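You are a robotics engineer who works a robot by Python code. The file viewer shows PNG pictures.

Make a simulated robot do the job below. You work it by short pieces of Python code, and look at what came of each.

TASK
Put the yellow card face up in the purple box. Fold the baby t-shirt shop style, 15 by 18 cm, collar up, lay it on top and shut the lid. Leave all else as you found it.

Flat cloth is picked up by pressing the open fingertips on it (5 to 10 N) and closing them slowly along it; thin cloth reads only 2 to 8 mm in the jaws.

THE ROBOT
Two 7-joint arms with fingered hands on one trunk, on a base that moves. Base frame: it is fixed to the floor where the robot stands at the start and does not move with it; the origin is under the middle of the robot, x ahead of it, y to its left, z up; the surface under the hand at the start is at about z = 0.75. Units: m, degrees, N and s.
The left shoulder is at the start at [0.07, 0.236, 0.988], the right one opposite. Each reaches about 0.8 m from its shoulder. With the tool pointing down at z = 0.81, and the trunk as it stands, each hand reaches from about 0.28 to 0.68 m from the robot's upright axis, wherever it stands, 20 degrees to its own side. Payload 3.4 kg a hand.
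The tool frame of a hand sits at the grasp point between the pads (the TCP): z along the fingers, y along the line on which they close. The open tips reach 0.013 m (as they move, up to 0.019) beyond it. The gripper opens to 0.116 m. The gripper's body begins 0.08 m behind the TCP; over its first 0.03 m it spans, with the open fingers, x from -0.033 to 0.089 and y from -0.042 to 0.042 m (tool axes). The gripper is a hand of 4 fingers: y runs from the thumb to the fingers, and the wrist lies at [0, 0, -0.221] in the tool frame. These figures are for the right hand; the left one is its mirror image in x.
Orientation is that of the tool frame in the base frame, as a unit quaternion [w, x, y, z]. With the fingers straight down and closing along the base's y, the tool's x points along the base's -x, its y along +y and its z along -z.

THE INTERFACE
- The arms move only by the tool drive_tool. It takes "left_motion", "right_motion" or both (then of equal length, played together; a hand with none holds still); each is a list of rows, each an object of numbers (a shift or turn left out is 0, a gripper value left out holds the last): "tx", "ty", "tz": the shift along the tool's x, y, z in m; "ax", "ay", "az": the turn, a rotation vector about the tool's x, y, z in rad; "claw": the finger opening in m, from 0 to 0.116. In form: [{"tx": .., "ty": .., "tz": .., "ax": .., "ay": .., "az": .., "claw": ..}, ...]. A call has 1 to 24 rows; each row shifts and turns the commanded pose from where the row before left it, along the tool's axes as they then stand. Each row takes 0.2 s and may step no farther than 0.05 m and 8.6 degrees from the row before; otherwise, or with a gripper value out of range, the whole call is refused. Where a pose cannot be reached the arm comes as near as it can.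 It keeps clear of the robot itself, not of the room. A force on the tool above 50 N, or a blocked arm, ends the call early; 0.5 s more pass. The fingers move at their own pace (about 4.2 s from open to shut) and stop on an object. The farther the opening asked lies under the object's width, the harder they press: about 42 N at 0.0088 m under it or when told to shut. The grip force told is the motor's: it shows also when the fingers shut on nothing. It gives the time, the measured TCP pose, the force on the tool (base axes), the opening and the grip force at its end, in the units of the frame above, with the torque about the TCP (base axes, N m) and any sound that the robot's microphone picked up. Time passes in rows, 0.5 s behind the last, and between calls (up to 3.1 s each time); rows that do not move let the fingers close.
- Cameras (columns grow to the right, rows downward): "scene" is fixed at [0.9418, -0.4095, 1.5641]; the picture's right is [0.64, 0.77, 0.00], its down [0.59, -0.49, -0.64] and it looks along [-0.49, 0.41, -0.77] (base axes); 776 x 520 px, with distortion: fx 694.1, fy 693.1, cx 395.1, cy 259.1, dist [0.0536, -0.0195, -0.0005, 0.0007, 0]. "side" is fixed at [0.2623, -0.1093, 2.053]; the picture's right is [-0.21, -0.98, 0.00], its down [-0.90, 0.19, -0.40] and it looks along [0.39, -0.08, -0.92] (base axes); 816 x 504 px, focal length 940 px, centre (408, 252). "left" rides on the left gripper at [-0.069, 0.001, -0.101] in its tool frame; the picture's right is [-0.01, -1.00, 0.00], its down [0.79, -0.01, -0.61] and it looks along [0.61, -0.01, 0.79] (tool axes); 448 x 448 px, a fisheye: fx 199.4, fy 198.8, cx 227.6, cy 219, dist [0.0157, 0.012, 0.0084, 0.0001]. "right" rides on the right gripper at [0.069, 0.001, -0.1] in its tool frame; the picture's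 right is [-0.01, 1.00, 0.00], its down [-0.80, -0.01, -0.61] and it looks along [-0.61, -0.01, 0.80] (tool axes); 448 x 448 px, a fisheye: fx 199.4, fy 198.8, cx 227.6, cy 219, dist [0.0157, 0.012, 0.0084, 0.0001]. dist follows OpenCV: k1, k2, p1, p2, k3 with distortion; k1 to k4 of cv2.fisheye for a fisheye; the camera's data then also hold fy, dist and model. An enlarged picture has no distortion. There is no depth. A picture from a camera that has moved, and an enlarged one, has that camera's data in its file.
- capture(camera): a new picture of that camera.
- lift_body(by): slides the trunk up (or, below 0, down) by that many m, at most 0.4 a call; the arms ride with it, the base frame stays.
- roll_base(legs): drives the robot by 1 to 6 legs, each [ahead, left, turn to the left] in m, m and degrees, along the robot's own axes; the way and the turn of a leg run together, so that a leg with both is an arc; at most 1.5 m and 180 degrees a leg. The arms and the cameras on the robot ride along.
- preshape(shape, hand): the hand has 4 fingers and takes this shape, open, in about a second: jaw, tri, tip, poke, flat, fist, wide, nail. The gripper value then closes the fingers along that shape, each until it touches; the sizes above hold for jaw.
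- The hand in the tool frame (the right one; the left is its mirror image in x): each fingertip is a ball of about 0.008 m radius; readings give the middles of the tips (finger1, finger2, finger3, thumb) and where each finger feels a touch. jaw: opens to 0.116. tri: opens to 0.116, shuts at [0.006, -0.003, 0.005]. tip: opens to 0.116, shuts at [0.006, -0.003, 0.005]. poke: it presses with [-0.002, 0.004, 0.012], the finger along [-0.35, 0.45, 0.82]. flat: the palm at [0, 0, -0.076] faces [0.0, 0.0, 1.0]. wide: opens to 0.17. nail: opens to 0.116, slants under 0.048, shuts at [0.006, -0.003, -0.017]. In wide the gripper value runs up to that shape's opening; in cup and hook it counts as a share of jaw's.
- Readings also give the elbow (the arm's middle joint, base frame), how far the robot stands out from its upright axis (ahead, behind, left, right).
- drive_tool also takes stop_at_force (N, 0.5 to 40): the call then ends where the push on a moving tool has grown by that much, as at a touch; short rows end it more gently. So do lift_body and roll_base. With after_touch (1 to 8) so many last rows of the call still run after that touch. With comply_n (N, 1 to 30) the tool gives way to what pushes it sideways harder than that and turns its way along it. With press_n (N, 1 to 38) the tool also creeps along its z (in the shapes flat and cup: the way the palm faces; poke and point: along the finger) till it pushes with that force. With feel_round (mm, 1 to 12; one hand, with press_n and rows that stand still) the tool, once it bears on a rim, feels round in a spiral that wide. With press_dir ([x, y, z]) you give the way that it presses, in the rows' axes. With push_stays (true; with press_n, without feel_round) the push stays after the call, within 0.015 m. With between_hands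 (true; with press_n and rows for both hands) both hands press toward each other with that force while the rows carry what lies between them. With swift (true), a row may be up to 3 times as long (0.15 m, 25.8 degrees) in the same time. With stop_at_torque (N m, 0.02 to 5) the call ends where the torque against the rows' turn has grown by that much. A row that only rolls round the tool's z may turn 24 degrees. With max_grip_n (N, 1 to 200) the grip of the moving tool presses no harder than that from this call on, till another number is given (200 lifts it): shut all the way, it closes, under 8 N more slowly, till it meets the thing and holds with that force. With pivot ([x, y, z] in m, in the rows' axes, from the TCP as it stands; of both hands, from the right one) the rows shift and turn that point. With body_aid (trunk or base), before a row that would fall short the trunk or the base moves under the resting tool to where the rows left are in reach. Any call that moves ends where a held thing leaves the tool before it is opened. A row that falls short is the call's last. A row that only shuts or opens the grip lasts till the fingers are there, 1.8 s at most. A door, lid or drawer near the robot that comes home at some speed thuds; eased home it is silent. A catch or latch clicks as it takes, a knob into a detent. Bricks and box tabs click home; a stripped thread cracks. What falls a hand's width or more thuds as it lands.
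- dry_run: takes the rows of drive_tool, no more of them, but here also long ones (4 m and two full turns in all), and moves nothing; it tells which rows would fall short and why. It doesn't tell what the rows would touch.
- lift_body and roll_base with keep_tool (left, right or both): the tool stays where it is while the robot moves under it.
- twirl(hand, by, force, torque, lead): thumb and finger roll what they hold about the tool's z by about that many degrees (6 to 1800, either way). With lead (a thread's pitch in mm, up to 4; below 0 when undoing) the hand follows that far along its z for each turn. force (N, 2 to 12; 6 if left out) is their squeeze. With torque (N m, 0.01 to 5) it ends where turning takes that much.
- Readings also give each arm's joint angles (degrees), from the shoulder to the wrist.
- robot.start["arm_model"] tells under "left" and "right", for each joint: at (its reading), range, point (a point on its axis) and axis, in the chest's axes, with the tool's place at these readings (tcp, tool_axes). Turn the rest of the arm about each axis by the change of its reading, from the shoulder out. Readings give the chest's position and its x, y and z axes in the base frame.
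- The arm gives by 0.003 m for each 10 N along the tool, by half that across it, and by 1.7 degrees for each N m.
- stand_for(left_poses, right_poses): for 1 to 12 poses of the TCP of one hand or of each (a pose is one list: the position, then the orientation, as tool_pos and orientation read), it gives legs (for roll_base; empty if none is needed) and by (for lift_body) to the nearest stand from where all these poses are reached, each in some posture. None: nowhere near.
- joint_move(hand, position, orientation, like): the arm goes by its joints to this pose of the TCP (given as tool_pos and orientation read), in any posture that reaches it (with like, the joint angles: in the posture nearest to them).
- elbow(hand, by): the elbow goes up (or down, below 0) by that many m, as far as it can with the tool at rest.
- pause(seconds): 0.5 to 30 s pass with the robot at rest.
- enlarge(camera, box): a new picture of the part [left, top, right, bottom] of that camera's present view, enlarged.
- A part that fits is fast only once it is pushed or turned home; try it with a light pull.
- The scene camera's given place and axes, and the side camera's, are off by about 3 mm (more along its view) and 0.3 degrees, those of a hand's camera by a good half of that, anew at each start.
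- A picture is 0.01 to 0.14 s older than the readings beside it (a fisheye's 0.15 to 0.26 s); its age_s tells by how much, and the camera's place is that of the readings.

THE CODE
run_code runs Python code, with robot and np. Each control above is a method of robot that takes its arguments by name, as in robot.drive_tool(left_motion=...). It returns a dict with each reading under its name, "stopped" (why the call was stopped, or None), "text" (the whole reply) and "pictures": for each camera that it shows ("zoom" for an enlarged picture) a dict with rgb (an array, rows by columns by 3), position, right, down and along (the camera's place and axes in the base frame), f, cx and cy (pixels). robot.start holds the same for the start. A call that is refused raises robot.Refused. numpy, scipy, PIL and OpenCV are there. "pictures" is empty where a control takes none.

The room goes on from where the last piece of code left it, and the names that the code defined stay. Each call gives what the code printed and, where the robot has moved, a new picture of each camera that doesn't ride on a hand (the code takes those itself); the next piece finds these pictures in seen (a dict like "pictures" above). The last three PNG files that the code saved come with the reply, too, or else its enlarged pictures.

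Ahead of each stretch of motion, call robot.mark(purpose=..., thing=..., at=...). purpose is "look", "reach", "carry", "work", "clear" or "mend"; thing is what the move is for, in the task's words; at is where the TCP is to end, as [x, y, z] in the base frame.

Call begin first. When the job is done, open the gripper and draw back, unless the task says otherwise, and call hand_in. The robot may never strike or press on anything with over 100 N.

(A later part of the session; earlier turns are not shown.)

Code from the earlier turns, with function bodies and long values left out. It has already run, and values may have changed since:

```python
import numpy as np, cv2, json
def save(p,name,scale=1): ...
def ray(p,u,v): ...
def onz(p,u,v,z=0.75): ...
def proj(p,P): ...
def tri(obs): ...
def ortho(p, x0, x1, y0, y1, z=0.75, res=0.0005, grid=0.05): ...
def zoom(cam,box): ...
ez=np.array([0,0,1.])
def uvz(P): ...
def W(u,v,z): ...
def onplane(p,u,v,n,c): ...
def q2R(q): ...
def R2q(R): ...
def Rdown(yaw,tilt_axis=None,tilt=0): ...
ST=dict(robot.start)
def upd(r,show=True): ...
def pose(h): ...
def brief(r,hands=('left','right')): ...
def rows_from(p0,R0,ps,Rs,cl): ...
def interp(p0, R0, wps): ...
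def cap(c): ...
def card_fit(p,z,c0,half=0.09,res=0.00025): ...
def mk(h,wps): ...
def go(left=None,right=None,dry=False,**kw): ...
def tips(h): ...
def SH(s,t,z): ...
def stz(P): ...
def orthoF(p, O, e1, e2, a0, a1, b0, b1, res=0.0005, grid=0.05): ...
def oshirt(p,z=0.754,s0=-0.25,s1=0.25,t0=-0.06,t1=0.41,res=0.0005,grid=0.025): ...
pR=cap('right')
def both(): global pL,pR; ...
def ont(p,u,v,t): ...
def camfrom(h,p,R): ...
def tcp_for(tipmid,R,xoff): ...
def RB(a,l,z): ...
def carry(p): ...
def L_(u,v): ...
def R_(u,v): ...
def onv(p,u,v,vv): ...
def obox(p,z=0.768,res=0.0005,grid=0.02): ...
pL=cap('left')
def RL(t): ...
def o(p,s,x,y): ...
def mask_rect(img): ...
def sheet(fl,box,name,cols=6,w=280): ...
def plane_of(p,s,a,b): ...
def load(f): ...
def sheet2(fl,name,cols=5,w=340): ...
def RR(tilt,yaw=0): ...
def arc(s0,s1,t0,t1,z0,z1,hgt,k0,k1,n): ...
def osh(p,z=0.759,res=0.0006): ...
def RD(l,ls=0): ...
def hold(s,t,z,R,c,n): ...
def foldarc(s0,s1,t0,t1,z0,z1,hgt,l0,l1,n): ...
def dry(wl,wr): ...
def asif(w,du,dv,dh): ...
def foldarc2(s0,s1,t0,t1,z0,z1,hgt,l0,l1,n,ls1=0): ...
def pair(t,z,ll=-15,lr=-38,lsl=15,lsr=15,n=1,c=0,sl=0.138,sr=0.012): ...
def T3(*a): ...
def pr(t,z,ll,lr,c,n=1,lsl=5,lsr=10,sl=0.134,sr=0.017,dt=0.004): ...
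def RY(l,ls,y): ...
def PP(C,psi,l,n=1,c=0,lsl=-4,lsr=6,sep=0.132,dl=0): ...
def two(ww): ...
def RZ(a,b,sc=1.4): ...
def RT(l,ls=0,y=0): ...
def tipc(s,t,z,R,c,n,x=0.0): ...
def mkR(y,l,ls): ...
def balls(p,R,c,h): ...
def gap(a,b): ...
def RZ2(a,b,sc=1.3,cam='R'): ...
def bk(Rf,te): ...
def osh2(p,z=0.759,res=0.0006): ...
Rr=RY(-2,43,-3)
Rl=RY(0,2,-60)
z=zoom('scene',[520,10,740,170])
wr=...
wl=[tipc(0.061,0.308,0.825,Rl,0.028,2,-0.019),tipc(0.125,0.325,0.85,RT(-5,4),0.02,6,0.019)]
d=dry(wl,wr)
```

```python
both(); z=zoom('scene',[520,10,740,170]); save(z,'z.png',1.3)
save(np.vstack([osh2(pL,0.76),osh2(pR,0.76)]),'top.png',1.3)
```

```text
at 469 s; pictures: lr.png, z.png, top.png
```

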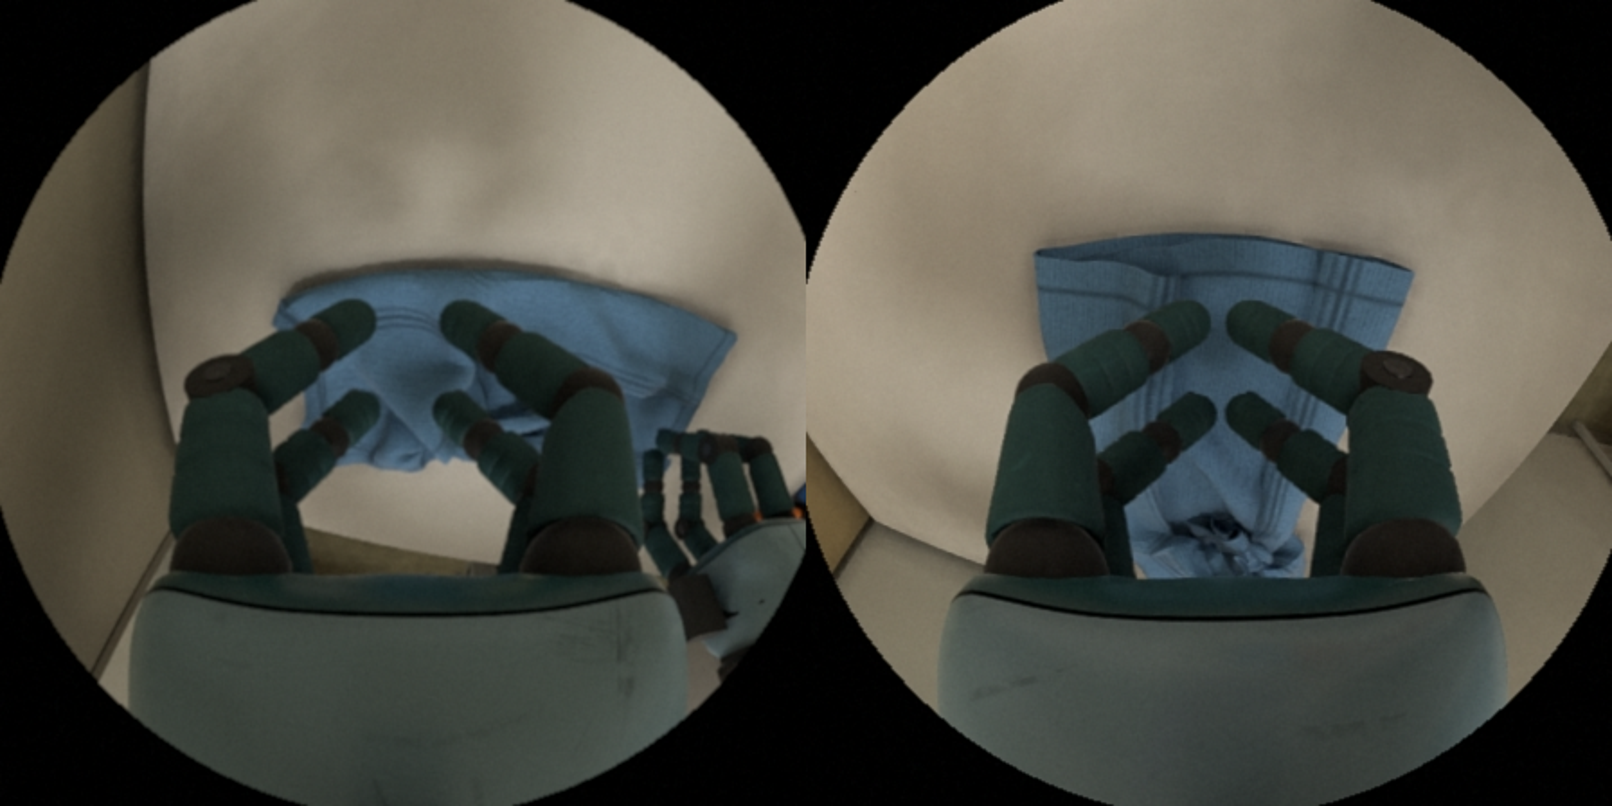

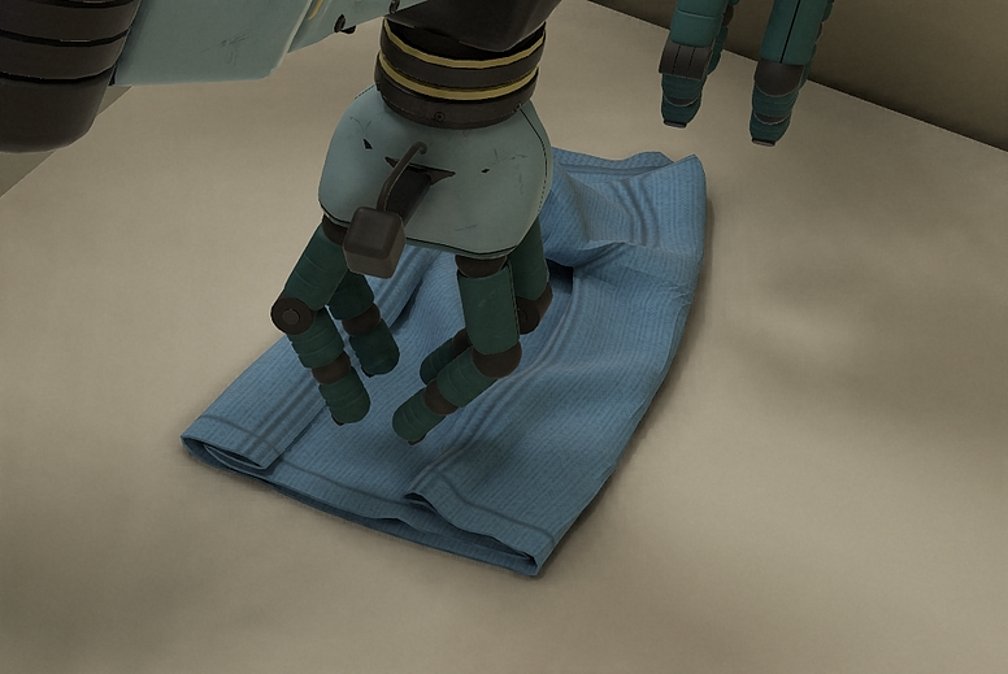

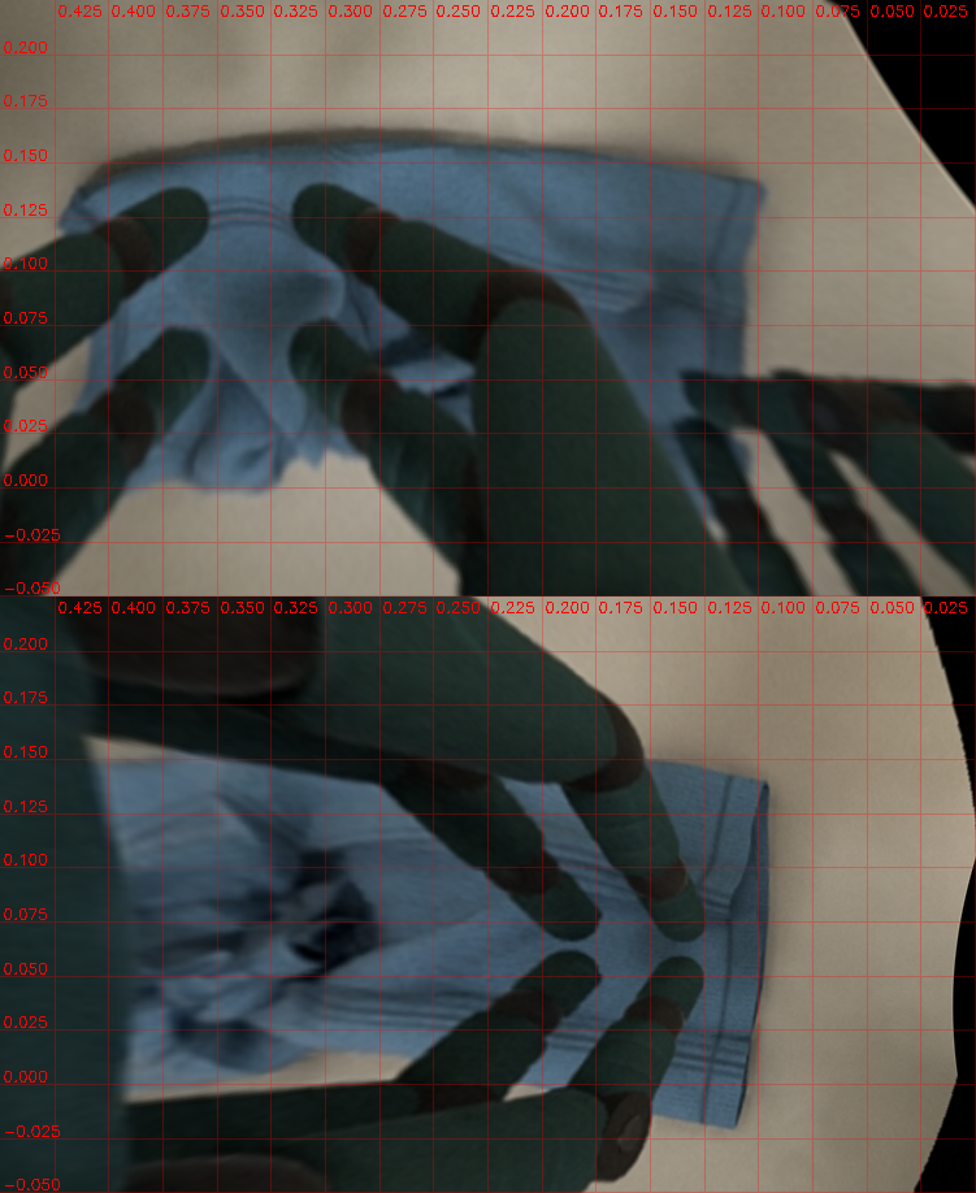

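```python
wl=[tipc(0.064,0.305,0.825,RT(0,0),0.0,4),tipc(0.064,0.305,0.805,RT(0,0),0.0,1)]
wr=[hold(0.051,0.122,0.79,RY(0,0,-4),0.0,4),hold(0.051,0.122,0.775,RY(0,0,-4),0.0,1)]
d=dry(wl,wr); print(d,gap(wl[-1],wr[-1]))
if d.startswith('every'):
    robot.mark(purpose='work',thing='baby t-shirt (pat the sleeves flat)',at=[float(x) for x in tipc(0.064,0.305,0.77,RT(0),0,1)[0]])
    r=go(left=wl,right=wr)
    if r['left_width']<0.002 and r['right_width']<0.002:
        r=go(left=[tipc(0.064,0.305,0.762,RT(0,0),0.0,4)],stop_at_force=5)
        print([stz(W(*t)) for t in tips('left')])
        r=go(left=[tipc(0.064,0.305,0.81,RT(0,0),0.0,2),tipc(0.13,0.33,0.845,RT(-3,3),0.02,3,0.019)])
```

```text
every row is in reach 0.058
t 471.1 stopped None | clock: 471.1
  left p [0.3434, 0.6688, 0.8097] uvz [0.4698 0.5869 0.8097] F [-0.1, 0.5, -0.6] w 0.0 g 13.4 q [80.9, 49.7, -97.8, 102.7, -99.3, 76.9, -35.3] elb [0.231  0.7643 1.106 ]
  right p [0.3979, 0.514, 0.7777] uvz [0.4924 0.4244 0.7777] F [0.5, 1.1, 0.9] w 0.0 g 3.7 q [80.6, 5.1, -104.0, 77.1, -96.4, 73.3, 77.9] elb [0.4398 0.135  1.089 ]
   left joints allow a turn about the tool's z of: [130.0, -210.0]
   right joints allow a turn about the tool's z of: [90.0, -250.0]
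t 473.7 stopped stopped in row 4 (left hand): the force on the tool changed by as much as was asked; the commanded pose now lies on the row's line, as far along as the tool got | clock: 473.7
  left p [0.3441, 0.6694, 0.7718] uvz [0.4706 0.5874 0.7718] F [-1.0, 0.4, 3.0] w 0.0 g 13.5 q [78.4, 47.6, -101.2, 99.1, -101.4, 71.9, -35.7] elb [0.2369 0.758  1.094 ]
   left joints allow a turn about the tool's z of: [130.0, -210.0]
   stopped in row 4 (left hand): the force on the tool changed by as much as was asked; the commanded pose now lies on the row's line, as far along as the tool got
[array([0.0845, 0.3107, 0.7662]), array([0.0466, 0.3114, 0.7679]), array([0.047 , 0.3   , 0.7674]), array([0.085 , 0.3021, 0.7681])]
t 475.2 stopped None | clock: 475.2
  left p [0.4106, 0.7237, 0.8503] uvz [0.5466 0.6273 0.8503] F [-0.4, 0.4, -0.8] w 0.0187 g 0.1 q [85.7, 41.8, -95.8, 84.2, -96.6, 81.0, -46.5] elb [0.2631 0.7414 1.121 ]
   left joints allow a turn about the tool's z of: [120.0, -220.0]
at 475 s; pictures: scene, side
```

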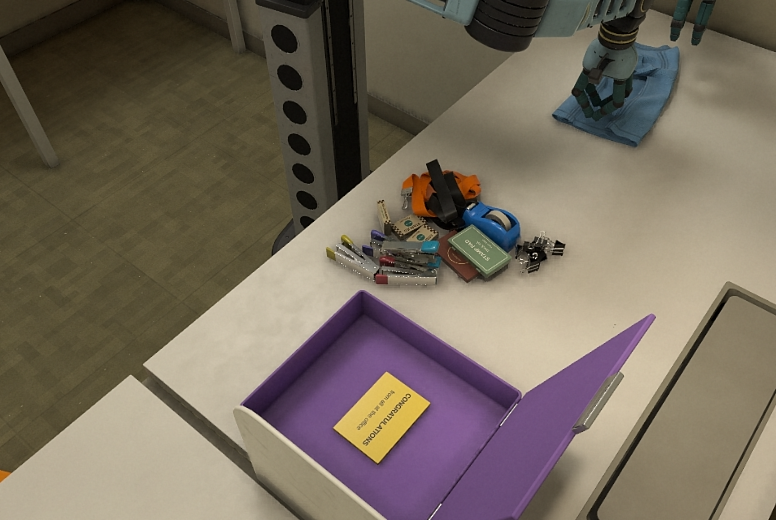

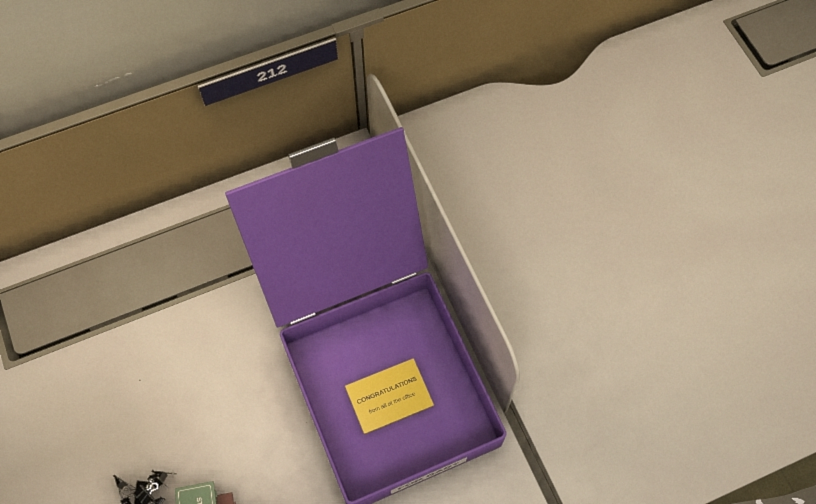

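```python
both(); z=zoom('scene',[520,10,740,170]); save(z,'z.png',1.3)
```

```text
at 475 s; pictures: lr.png, z.png
```

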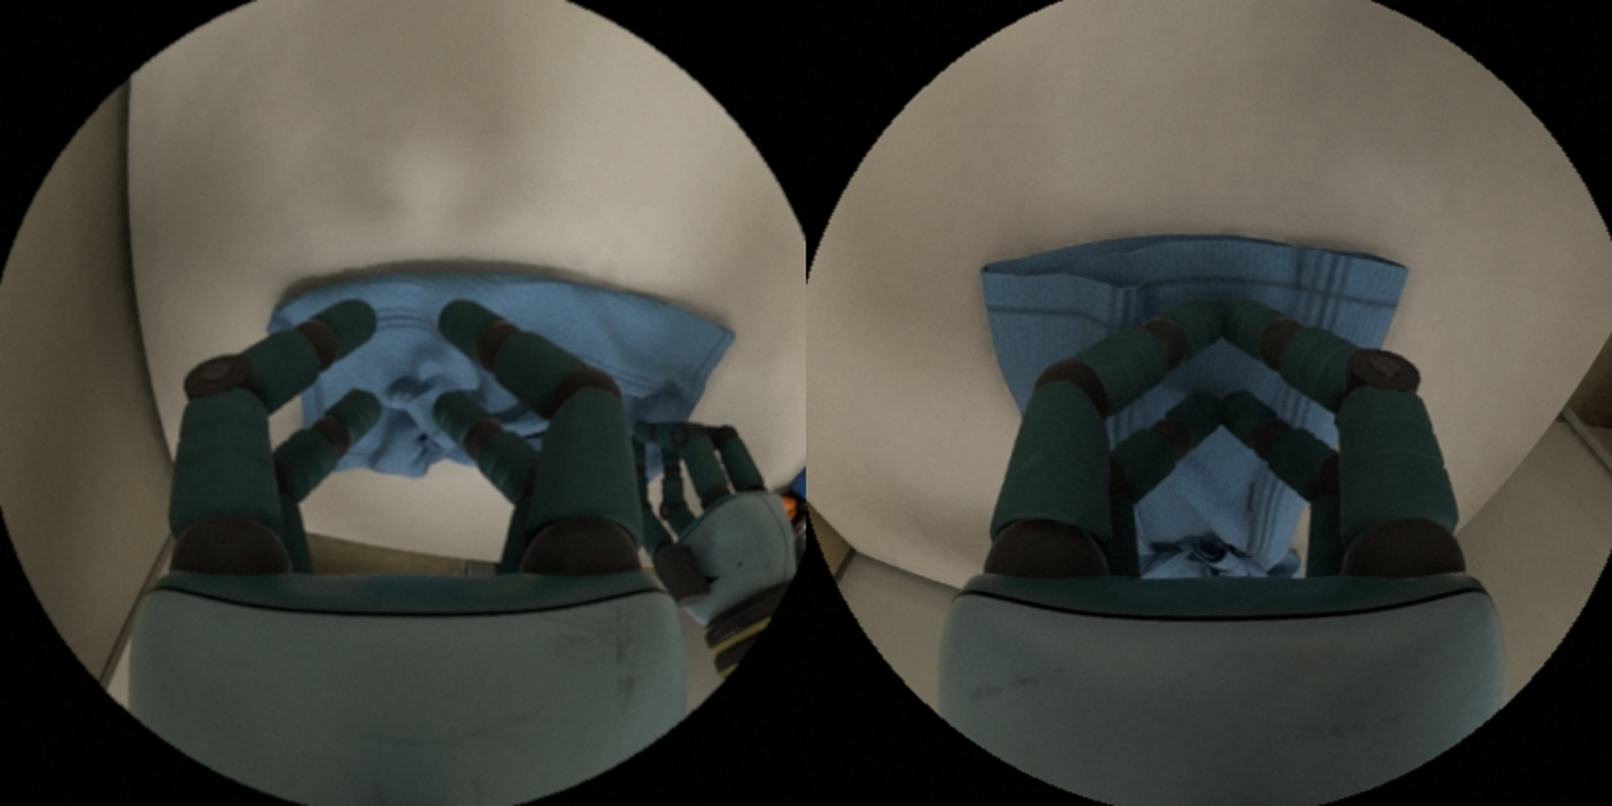

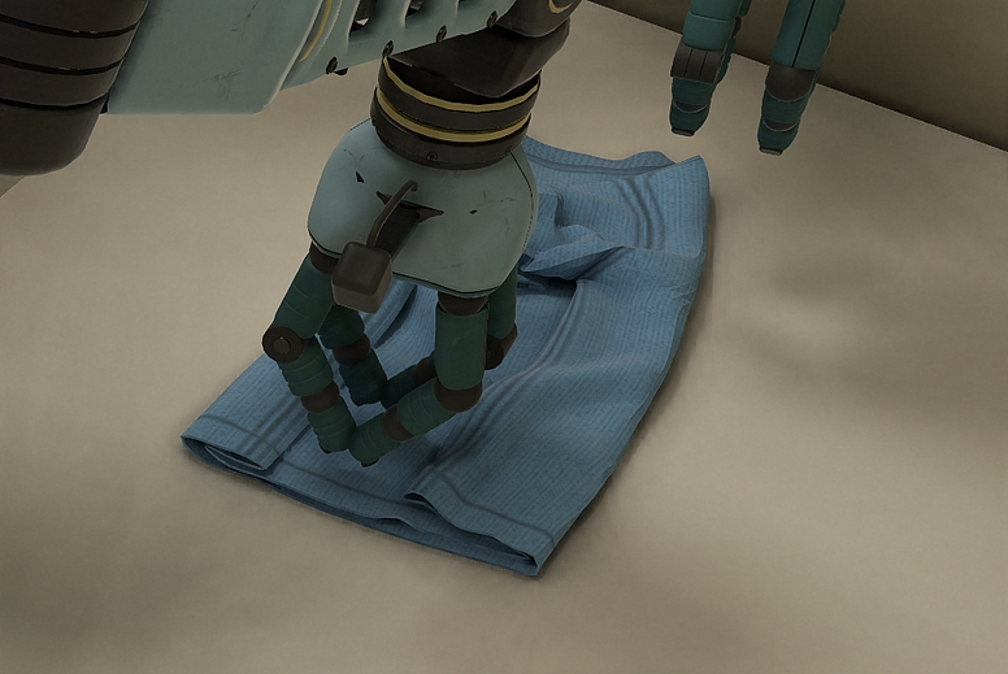

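```python
robot.mark(purpose='work',thing='baby t-shirt (slide the strip into reach)',at=[float(x) for x in hold(0.068,0.047,0.761,RY(0,0,1),0,1)[0]])
r=go(right=[hold(0.051,0.122,0.755,RY(0,0,-4),0.0,3)],stop_at_force=5)
zt=np.mean([t[2] for t in tips('right')]); print(zt,[stz(W(*t)) for t in tips('right')])
zc=pose('right')[0][2]-0.005-0.0005
r=go(right=[hold(0.060,0.085,zc,RY(0,0,-1.5),0.0,3),hold(0.068,0.047,zc,RY(0,0,1),0.0,3)],press_n=2.5)
```

```text
t 476.6 stopped stopped in row 3 (right hand): the force on the tool changed by as much as was asked; the commanded pose now lies on the row's line, as far along as the tool got | clock: 476.6
  right p [0.3983, 0.5143, 0.7649] uvz [0.4928 0.4246 0.7649] F [0.2, 1.3, 1.1] w 0.0 g 15.8 q [79.3, 4.5, -104.7, 75.7, -97.2, 72.2, 77.4] elb [0.4382 0.1374 1.083 ]
   right joints allow a turn about the tool's z of: [100.0, -250.0]
   stopped in row 3 (right hand): the force on the tool changed by as much as was asked; the commanded pose now lies on the row's line, as far along as the tool got
0.7615477816784069 [array([0.0463, 0.1225, 0.7611]), array([0.05  , 0.1609, 0.7617]), array([0.06  , 0.1595, 0.7623]), array([0.0555, 0.1223, 0.7611])]
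t 478.4 stopped None | clock: 478.4
  right p [0.4412, 0.4498, 0.7651] uvz [0.522  0.3528 0.7651] F [-0.2, 2.2, 2.4] w 0.0 g 16.1 q [80.9, 18.0, -105.7, 84.8, -97.6, 70.6, 68.3] elb [0.4466 0.0734 1.091 ]
   right joints allow a turn about the tool's z of: [100.0, -240.0]
at 478 s; pictures: scene, side
```

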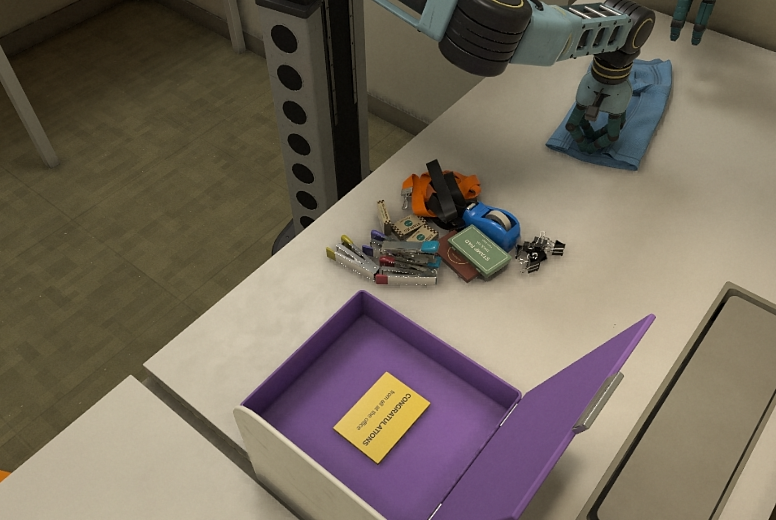

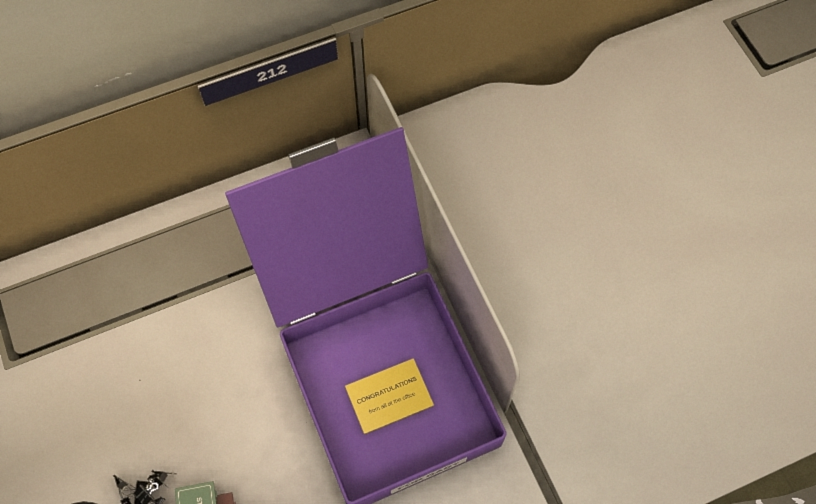

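```python
both(); z=zoom('scene',[520,10,740,190]); save(z,'z.png',1.3)
save(np.vstack([osh(pL,0.76),osh(pR,0.76)]),'top.png',1.3)
```

```text
at 478 s; pictures: lr.png, z.png, top.png
```

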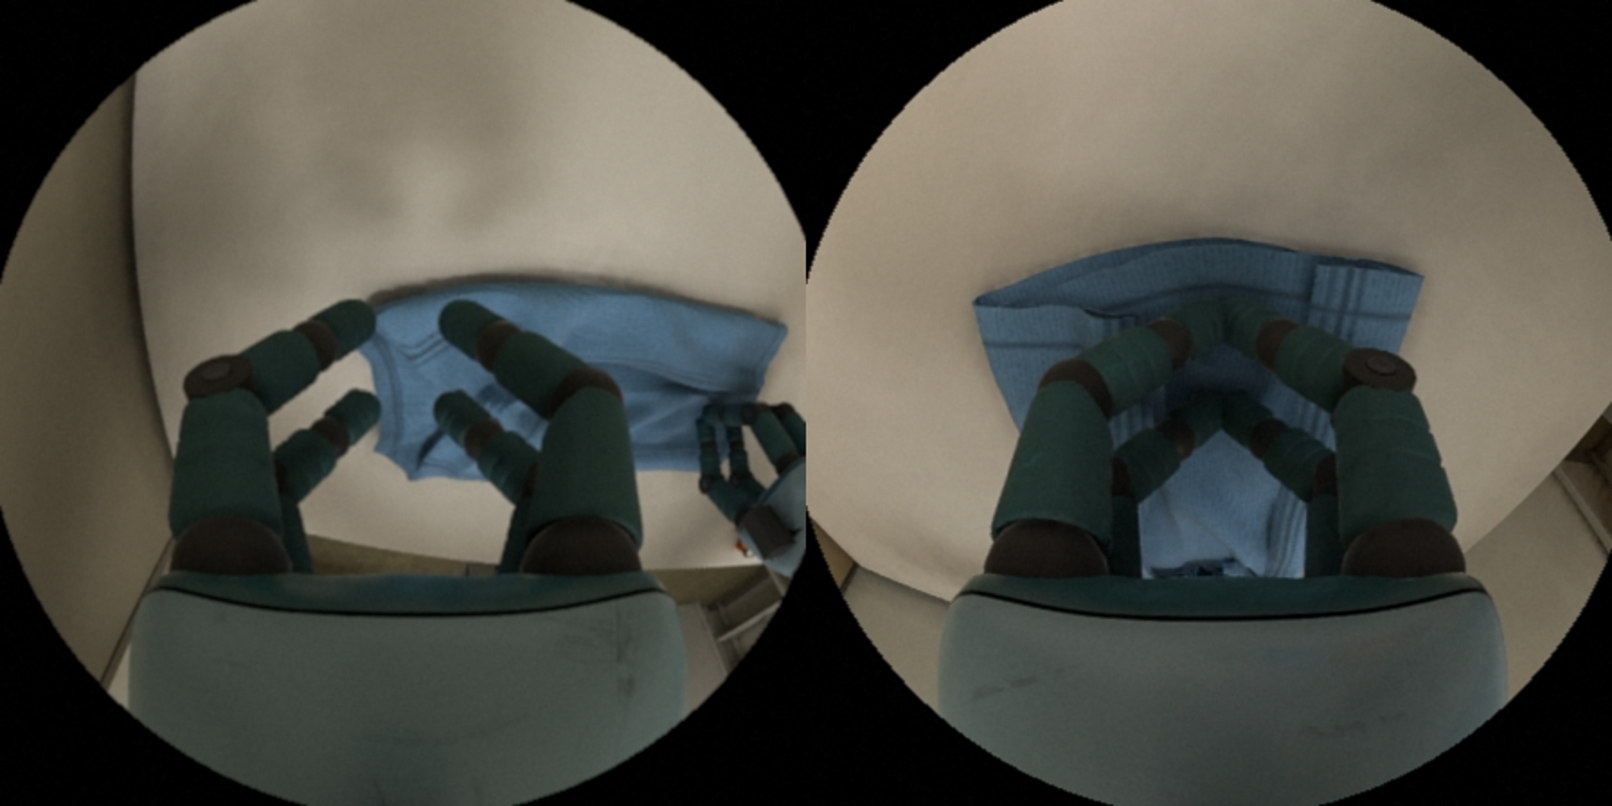

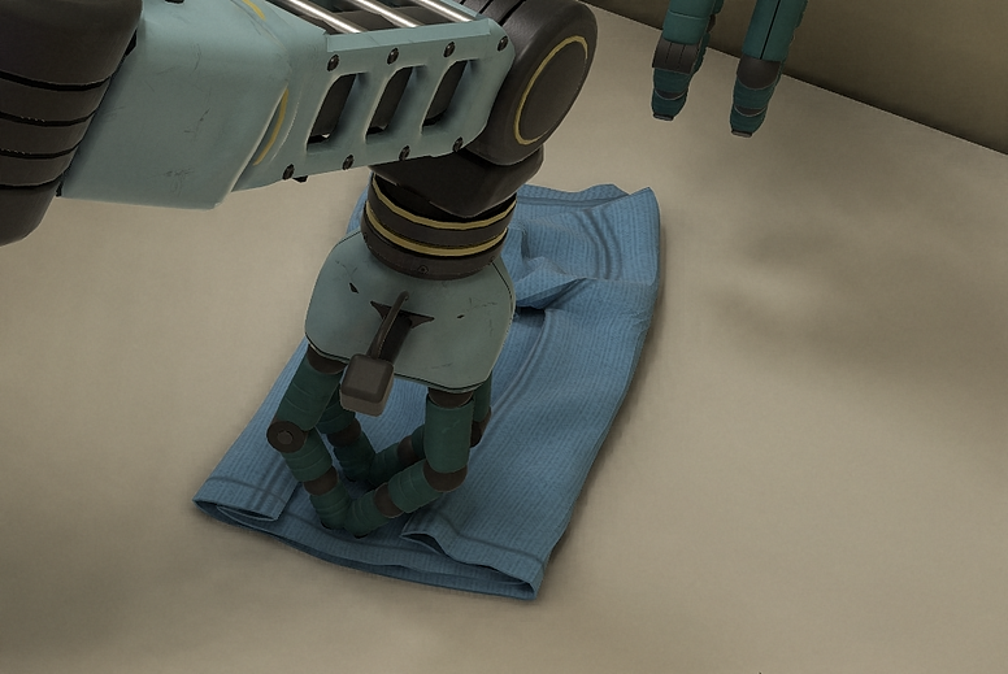

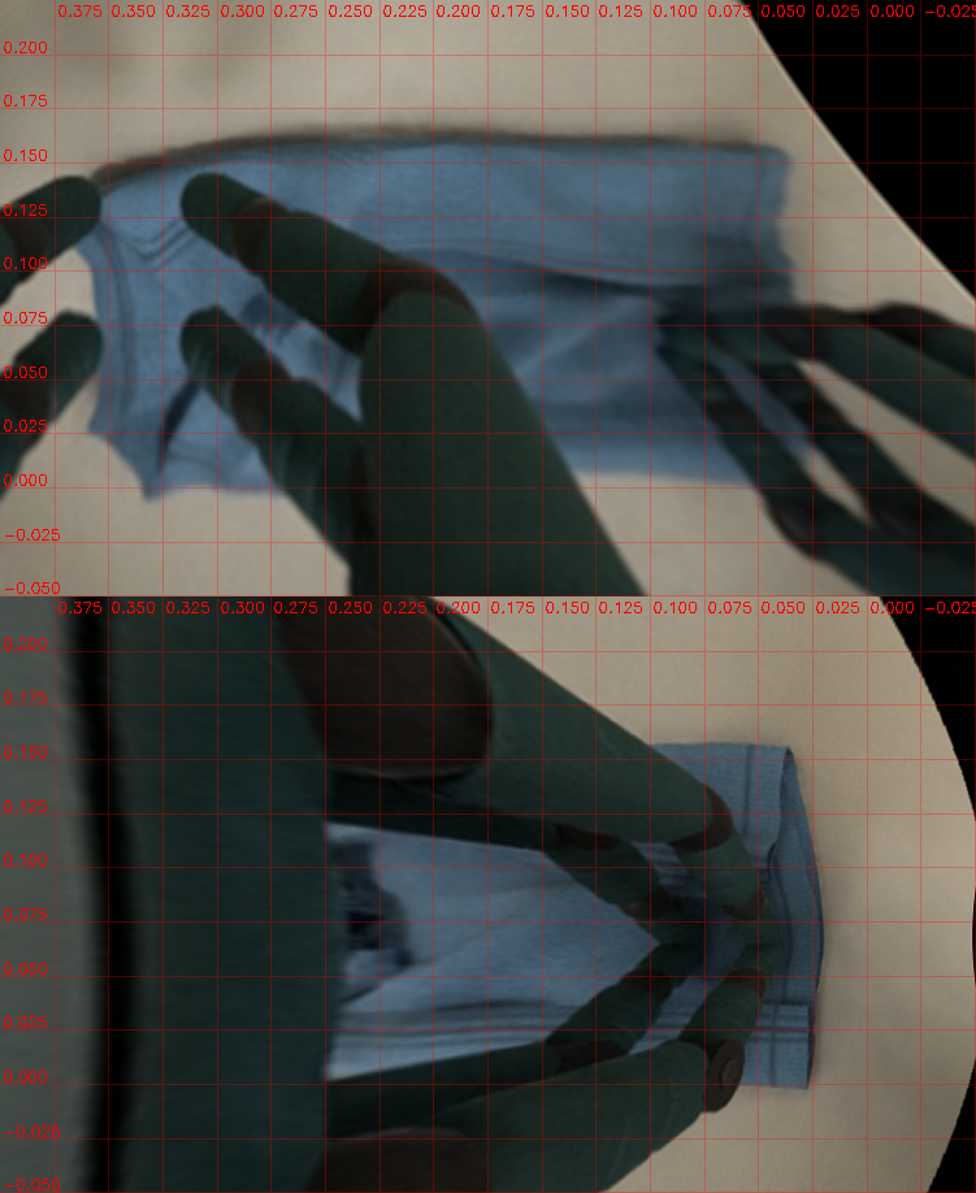

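```python
CMD={}
def Dplan(yr,xr,lr0,lsr0,lr1,lsr1,ll1,lsl1):
    wr=[hold(0.068,0.05,0.80,RY(0,0,1),0.0,1),tipc(0.010,0.330,0.81,RT(lr0,lsr0,yr),0.022,12,xr),tipc(0.010,0.330,0.757,RT(lr0,lsr0,yr),0.022,2,xr)]
    wl=[tipc(0.128,0.345,0.81,RT(0,0),0.022,13,0.019),tipc(0.128,0.345,0.757,RT(0,0),0.022,2,0.019)]
    n=9
    for k in range(1,n+1):
        f=k/n; a=np.pi*f; g=(1-np.cos(a))/2
        wr.append(tipc(0.010+0.004*f,0.330+(0.035-0.330)*g,0.76+0.03*f+0.10*np.sin(a),RT(lr0+(lr1-lr0)*f,lsr0+(lsr1-lsr0)*f,yr),0,1,xr))
        wl.append(tipc(0.128+0.010*f,0.345+(0.035-0.345)*g,0.76+0.03*f+0.10*np.sin(a),RT(ll1*f,lsl1*f),0,1,0.019))
    return wl,wr
def dry2(wl,wr):
    a=dict(left_motion=mk('left',wl)[0],right_motion=mk('right',wr)[0])
    print(len(a['left_motion']),len(a['right_motion']),end=' ')
    return robot.dry_run(**a)['text'].split('\nleft fingertips')[0].split('\nright fingertips')[0]
for cfg in[(180,0.019,-6,0,-40,0,-15,10),(180,0.019,-12,0,-40,0,-15,10),(180,-0.019,-6,18,-40,15,-15,10),(180,-0.019,-10,25,-40,15,-15,10),(0,-0.019,-6,0,-40,0,-15,10),(0,0.019,-6,18,-40,15,-15,10)]:
    wl,wr=Dplan(*cfg)
    try: print(cfg,min(gap(a,b) for a,b in zip(wl[-11:],wr[-11:])),dry2(wl,wr)[:420])
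    except Exception as e: print(cfg,'ERR',str(e)[:150])
```

```text
24 24 (180, 0.019, -6, 0, -40, 0, -15, 10) 0.01 left hand would fall short: row 24 (row 24: joint 2 at its end (1 is at the shoulder); short by 0.032 m and 2.0 degrees; the last pose is in reach with the trunk moved by -0.15 m; with body_aid the robot looks for a place from which the rows are in reach)
right hand would fall short: row 13, 14, 15 (row 13: joint 2 at its end (1 is at the shoulder); short by 0.024 m and 8.0 degrees; another posture of the arm reaches
24 24 (180, 0.019, -12, 0, -40, 0, -15, 10) 0.015 left hand would fall short: row 24 (row 24: joint 2 at its end (1 is at the shoulder); short by 0.032 m and 2.0 degrees; the last pose is in reach with the trunk moved by -0.15 m; with body_aid the robot looks for a place from which the rows are in reach)
right hand would fall short: row 14, 15 (row 14: the arm would meet the robot's body; short by 0.008 m and 0.0 degrees; another posture of the arm reaches the last 
24 24 (180, -0.019, -6, 18, -40, 15, -15, 10) 0.002 left hand would fall short: row 24 (row 24: joint 2 at its end (1 is at the shoulder); short by 0.032 m and 2.0 degrees; the last pose is in reach with the trunk moved by -0.15 m; with body_aid the robot looks for a place from which the rows are in reach)
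right hand would fall short: row 13, 14, 15 (row 13: the arm would meet the robot's body; short by 0.024 m and 8.0 degrees; another posture of the arm reaches the l
24 24 (180, -0.019, -10, 25, -40, 15, -15, 10) 0.002 left hand would fall short: row 24 (row 24: joint 2 at its end (1 is at the shoulder); short by 0.032 m and 2.0 degrees; the last pose is in reach with the trunk moved by -0.15 m; with body_aid the robot looks for a place from which the rows are in reach)
right hand would fall short: row 15 (row 15: the arm would meet the robot's body; short by 0.025 m and 0.0 degrees; another posture of the arm reaches the last pose
24 24 (0, -0.019, -6, 0, -40, 0, -15, 10) 0.038 left hand would fall short: row 24 (row 24: joint 2 at its end (1 is at the shoulder); short by 0.032 m and 2.0 degrees; the last pose is in reach with the trunk moved by -0.15 m; with body_aid the robot looks for a place from which the rows are in reach)
right hand would fall short: row 13, 14, 15 (row 13: joint 2 at its end (1 is at the shoulder); short by 0.024 m and 8.0 degrees; another posture of the arm reaches
24 24 (0, 0.019, -6, 18, -40, 15, -15, 10) 0.028 left hand would fall short: row 24 (row 24: joint 2 at its end (1 is at the shoulder); short by 0.032 m and 2.0 degrees; the last pose is in reach with the trunk moved by -0.15 m; with body_aid the robot looks for a place from which the rows are in reach)
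right hand would fall short: row 13, 14, 15 (row 13: the arm would meet the robot's body; short by 0.012 m and 4.0 degrees; another posture of the arm reaches the l
at 478 s; pictures: scene, side
```

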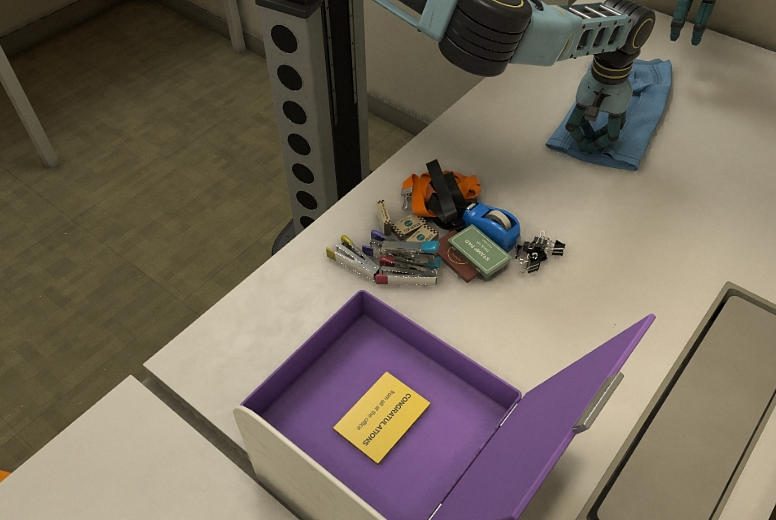

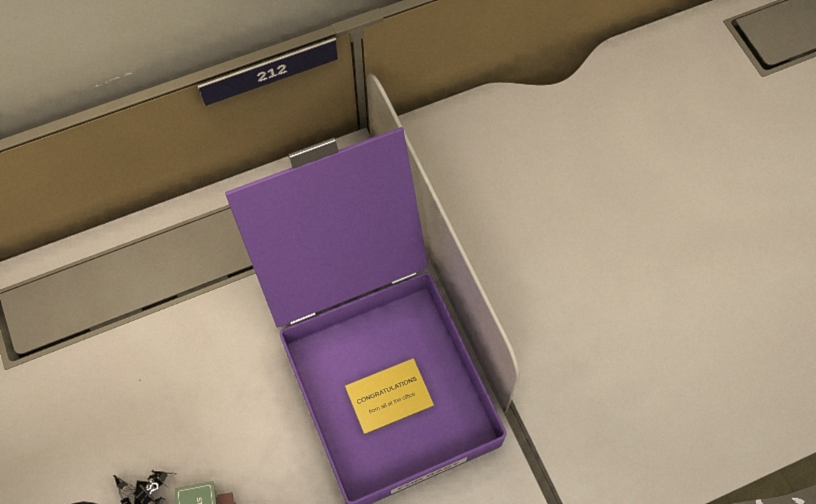

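```python
def up(w,dz): return [(np.array(p)+ez*dz,R,c,n) for p,R,c,n in w]
for dz in(0.10,0.15):
  for cfg in[(180,0.019,-6,0,-40,0,-15,10),(180,0.019,-10,0,-40,0,-20,10),(0,-0.019,-6,0,-40,0,-20,15),(0,-0.019,-10,0,-40,10,-25,15)]:
    wl,wr=Dplan(*cfg); wr=[(wr[0][0],wr[0][1],0,3)]+[(wr[1][0],wr[1][1],0.022,10)]+wr[2:]
    try: print(dz,cfg,dry2(up(wl,dz),up(wr,dz))[:330].replace('\n',' // '))
    except Exception as e: print(cfg,'ERR',str(e)[:150])
print(ST.get('trunk'), [k for k in ST.keys()])
```

```text
24 24 0.1 (180, 0.019, -6, 0, -40, 0, -15, 10) right hand would fall short: row 13, 14, 15 (row 13: joint 2 at its end (1 is at the shoulder); short by 0.013 m and 4.0 degrees; another posture of the arm reaches the last pose; with body_aid the robot looks for a place from which the rows are in reach)
24 24 0.1 (180, 0.019, -10, 0, -40, 0, -20, 10) left hand would fall short: row 23, 24 (row 23: joint 2 at its end (1 is at the shoulder); short by 0.005 m and 0.0 degrees; no clear posture reaches the last pose from here; it does with the base 0.0 m ahead and -0.1 to the left; it does with the tool turned by [-27.0, -12.0, -5.0] degrees about the base axes; with body_aid the
24 24 0.1 (0, -0.019, -6, 0, -40, 0, -20, 15) left hand would fall short: row 24 (row 24: joint 2 at its end (1 is at the shoulder); short by 0.01 m and 1.0 degrees; no clear posture reaches the last pose from here; it does with the base 0.0 m ahead and -0.1 to the left and the trunk moved by -0.15; with body_aid the robot looks for a place from which the rows are in reach)
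24 24 0.1 (0, -0.019, -10, 0, -40, 10, -25, 15) left hand would fall short: row 23, 24 (row 23: joint 2 at its end (1 is at the shoulder); short by 0.009 m and 1.0 degrees; no clear posture reaches the last pose from here; it does with the base 0.0 m ahead and -0.1 to the left and the trunk moved by -0.15; with body_aid the robot looks for a place from which the rows are in r
24 24 0.15 (180, 0.019, -6, 0, -40, 0, -15, 10) right hand would fall short: row 13, 14, 15 (row 13: joint 2 at its end (1 is at the shoulder); short by 0.014 m and 5.0 degrees; another posture of the arm reaches the last pose; with body_aid the robot looks for a place from which the rows are in reach)
24 24 0.15 (180, 0.019, -10, 0, -40, 0, -20, 10) left hand would fall short: row 23, 24 (row 23: joint 2 at its end (1 is at the shoulder); short by 0.008 m and 1.0 degrees; no clear posture reaches the last pose from here; it does with the base 0.0 m ahead and -0.1 to the left; it does with the tool turned by [-5.0, -13.0, -5.0] degrees about the base axes; with body_aid the 
24 24 0.15 (0, -0.019, -6, 0, -40, 0, -20, 15) left hand would fall short: row 24 (row 24: joint 2 at its end (1 is at the shoulder); short by 0.008 m and 1.0 degrees; no clear posture reaches the last pose from here; it does with the base 0.0 m ahead and -0.1 to the left; it does with the tool turned by [-13.0, -6.0, -4.0] degrees about the base axes; with body_aid the robo
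24 24 0.15 (0, -0.019, -10, 0, -40, 10, -25, 15) left hand would fall short: row 23, 24 (row 23: joint 2 at its end (1 is at the shoulder); short by 0.01 m and 1.0 degrees; no clear posture reaches the last pose from here; it does with the base 0.0 m ahead and -0.1 to the left; it does with the tool turned by [-27.0, -12.0, -8.0] degrees about the base axes; with body_aid the 
None ['stopped', 'text', 'clock', 'left_tool_pos', 'left_orientation', 'left_wrist_force', 'left_wrist_torque', 'left_width', 'left_finger_force', 'left_shape', 'left_fingertips', 'left_joint angles', 'left_elbow', 'right_tool_pos', 'right_orientation', 'right_wrist_force', 'right_wrist_torque', 'right_width', 'right_finger_force', 'right_shape', 'right_fingertips', 'right_joint angles', 'right_elbow', 'trunk travel left (down, up)', 'robot x, y, heading', 'stands out', 'chest position', 'chest axes', 'pictures', 'arm_model', "right joints allow a turn about the tool's z of", 'stopped in row 7 (right hand)', 'left_mean force', 'right_mean force', 'right_touch', 'stopped in row 5 (right hand)', "left joints allow a turn about the tool's z of", 'stopped in row 4 (left hand)', 'stopped in row 6 (left hand)', 'stopped in row 9 (left hand)', 'stopped in row 8 (left hand)', 'stopped in row 6 (right hand)', 'stopped in row 10 (left hand)', 'stopped in row 4 (right hand)', 'left hand out of reach, approached as far as the arm can', 'stopped in row 3 (left hand)', 'stopped in row 3 (right hand)']
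at 478 s; pictures: scene, side
```

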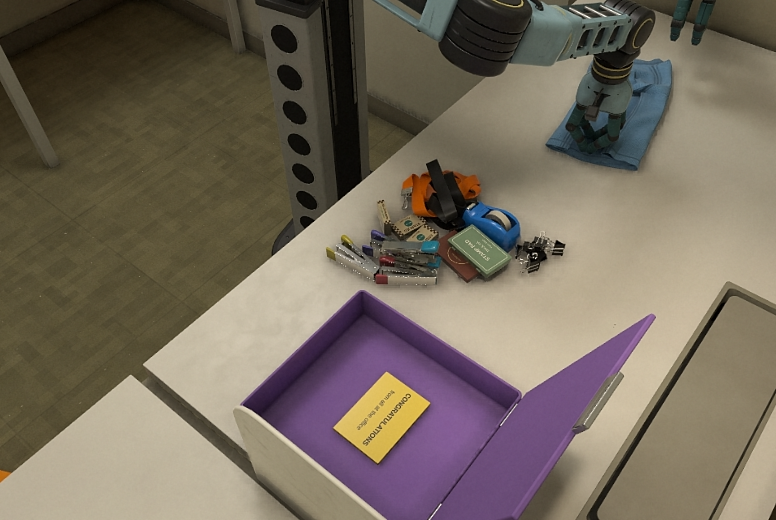

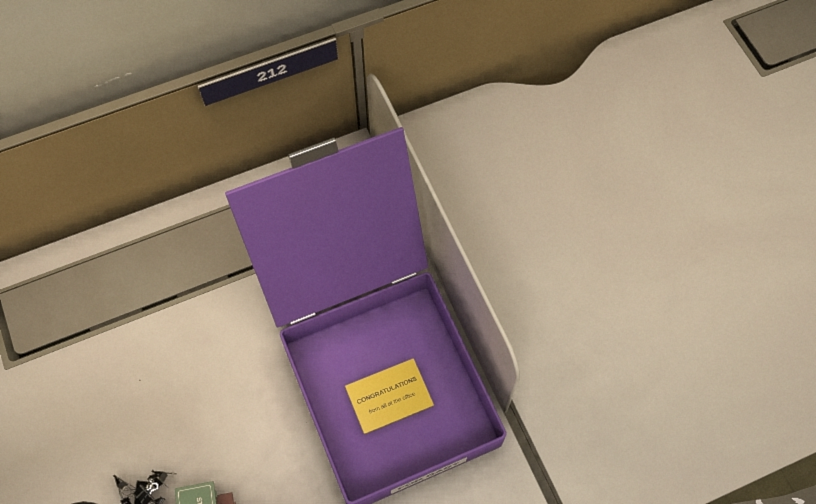

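```python
print(ST['stands out'],ST['robot x, y, heading'],ST['trunk travel left (down, up)'])
for sh in(0.025,0.04):
  for yr,xr,l in[(0,-0.019,-5),(180,0.019,-5)]:
    wr=[hold(0.068,0.05-sh,0.80,RY(0,0,1),0.0,2),tipc(0.010,0.330-sh,0.81,RT(l,0,yr),0.022,13,xr),tipc(0.010,0.330-sh,0.753,RT(l,0,yr),0.022,2,xr)]
    wl=[tipc(0.128,0.345-sh,0.81,RT(0,0),0.022,15,0.019),tipc(0.128,0.345-sh,0.753,RT(0,0),0.022,2,0.019)]
    print(sh,yr,dry2(wl,wr)[:200])
for dh,dv in[(-20,0),(-30,0),(-20,-0.08),(-11.5,-0.15)]:
  for yr,xr in[(0,-0.019),(180,0.019)]:
    wr=[hold(0.068,0.05,0.82,RY(0,0,1),0.0,2),tipc(0.014,0.15,0.87,RT(-22,0,yr),0,14,xr),tipc(0.014,0.0,0.785,RT(-40,0,yr),0,6,xr)]
    wl=[tipc(0.138,0.15,0.87,RT(-18,5),0,16,0.019),tipc(0.138,0.0,0.785,RT(-35,8),0,6,0.019)]
    try: print(dh,dv,yr,gap(wl[-1],wr[-1]),dry2(asif(wl,0,dv,dh),[wr[0]]+asif(wr[1:],0,dv,dh))[:250].replace('\n',' // '))
    except Exception as e: print('ERR',str(e)[:200])
```

```text
[0.64, 0.26, 0.47, 0.36] [0.0008, 0.2986, 23.0] [-0.648, 0.292]
17 17 0.025 0 right hand would fall short: row 16, 17 (row 16: the arm would meet the robot's body; short by 0.017 m and 0.0 degrees; the last pose is in reach with the trunk moved by -0.05 m; with body_aid the rob
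17 17 0.025 180 right hand would fall short: row 16, 17 (row 16: the arm would meet the robot's body; short by 0.019 m and 0.0 degrees; the last pose is in reach with the trunk moved by -0.05 m; with body_aid the rob
17 17 0.04 0 every row is in reach
17 17 0.04 180 every row is in reach
22 22 -20 0 0 0.025 left hand would fall short: row 22 (row 22: the arm is stretched; short by 0.018 m and 2.0 degrees; the last pose is in reach with the trunk moved by -0.1 m; with body_aid the robot looks for a place from which the rows are in reach)
22 22 -20 0 180 -0.006 left hand would fall short: row 22 (row 22: the arm is stretched; short by 0.018 m and 2.0 degrees; the last pose is in reach with the trunk moved by -0.1 m; with body_aid the robot looks for a place from which the rows are in reach)
22 22 -30 0 0 0.025 every row is in reach
22 22 -30 0 180 -0.006 every row is in reach
22 22 -20 -0.08 0 0.025 every row is in reach
22 22 -20 -0.08 180 -0.006 every row is in reach
22 22 -11.5 -0.15 0 0.025 right hand would fall short: row 16 (row 16: joint 2 at its end (1 is at the shoulder); short by 0.006 m and 1.0 degrees; another posture of the arm reaches the last pose; with body_aid the robot looks for a place from which the rows are in reach)
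22 22 -11.5 -0.15 180 -0.006 right hand would fall short: row 16 (row 16: joint 2 at its end (1 is at the shoulder); short by 0.004 m and 1.0 degrees; another posture of the arm reaches the last pose; with body_aid the robot looks for a place from which the rows are in reach)
at 478 s; pictures: scene, side
```

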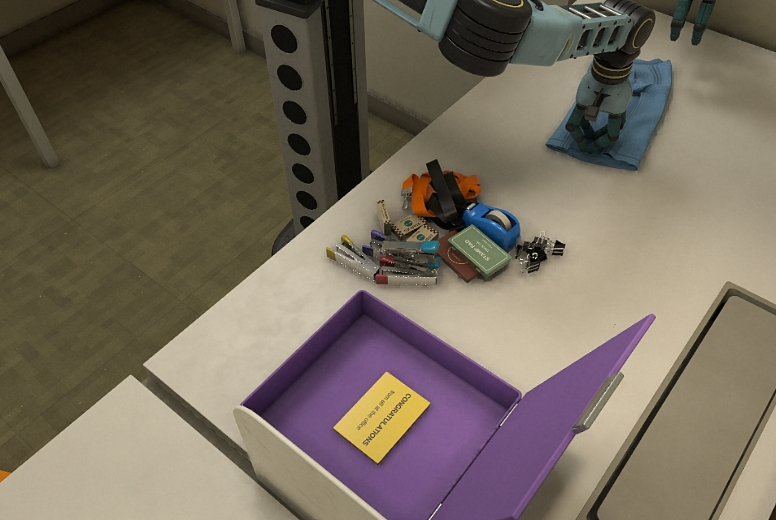

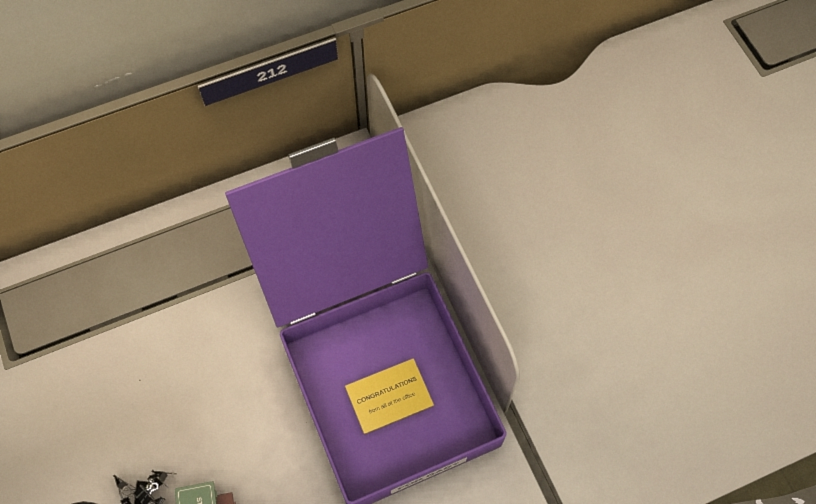

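```python
CMD={}
zc=pose('right')[0][2]-0.005
robot.mark(purpose='work',thing='baby t-shirt (slide the strip into reach)',at=[float(x) for x in hold(0.068,0.007,zc,RY(0,0,1),0,1)[0]])
r=go(right=[hold(0.068,0.007,zc,RY(0,0,1),0.0,3)],press_n=2.5)
CMD={}
wr=[hold(0.068,0.008,0.785,RY(0,0,1),0.0,1),hold(0.064,0.02,0.815,RY(-2,0,-4),0.006,1),tipc(0.010,0.290,0.815,RT(-5,0,0),0.022,11,-0.019)]
wl=[tipc(0.128,0.305,0.815,RT(0,0),0.022,13,0.019)]
d=dry2(wl,wr); print(d,gap(wl[-1],wr[-1]))
if d.startswith('every'):
    robot.mark(purpose='reach',thing='baby t-shirt (shoulders)',at=[float(x) for x in wr[-1][0]])
    r=go(left=wl,right=wr)
```

```text
t 479.6 stopped None | clock: 479.6
  right p [0.457, 0.4142, 0.7653] uvz [0.5304 0.3148 0.7653] F [-0.2, 1.3, 1.7] w 0.0 g 16.1 q [81.5, 24.8, -106.2, 89.1, -97.8, 70.2, 65.3] elb [0.4449 0.0401 1.094 ]
   right joints allow a turn about the tool's z of: [110.0, -230.0]
13 13 every row is in reach 0.039
t 483.0 stopped None | clock: 483.0
  left p [0.4189, 0.7019, 0.8204] uvz [0.5504 0.6043 0.8204] F [-0.8, -0.2, -0.7] w 0.0209 g 0.0 q [81.9, 37.6, -95.4, 78.8, -94.5, 78.6, -47.9] elb [0.2764 0.7265 1.105 ]
  right p [0.2825, 0.6257, 0.818] uvz [0.4016 0.5568 0.818 ] F [0.0, 0.5, -0.1] w 0.0212 g 0.0 q [78.8, -18.2, -97.5, 62.6, -97.4, 76.9, 171.9] elb [0.393  0.2364 1.088 ]
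   left joints allow a turn about the tool's z of: [120.0, -220.0]
   right joints allow a turn about the tool's z of: [0.0, -340.0]
at 483 s; pictures: scene, side
```

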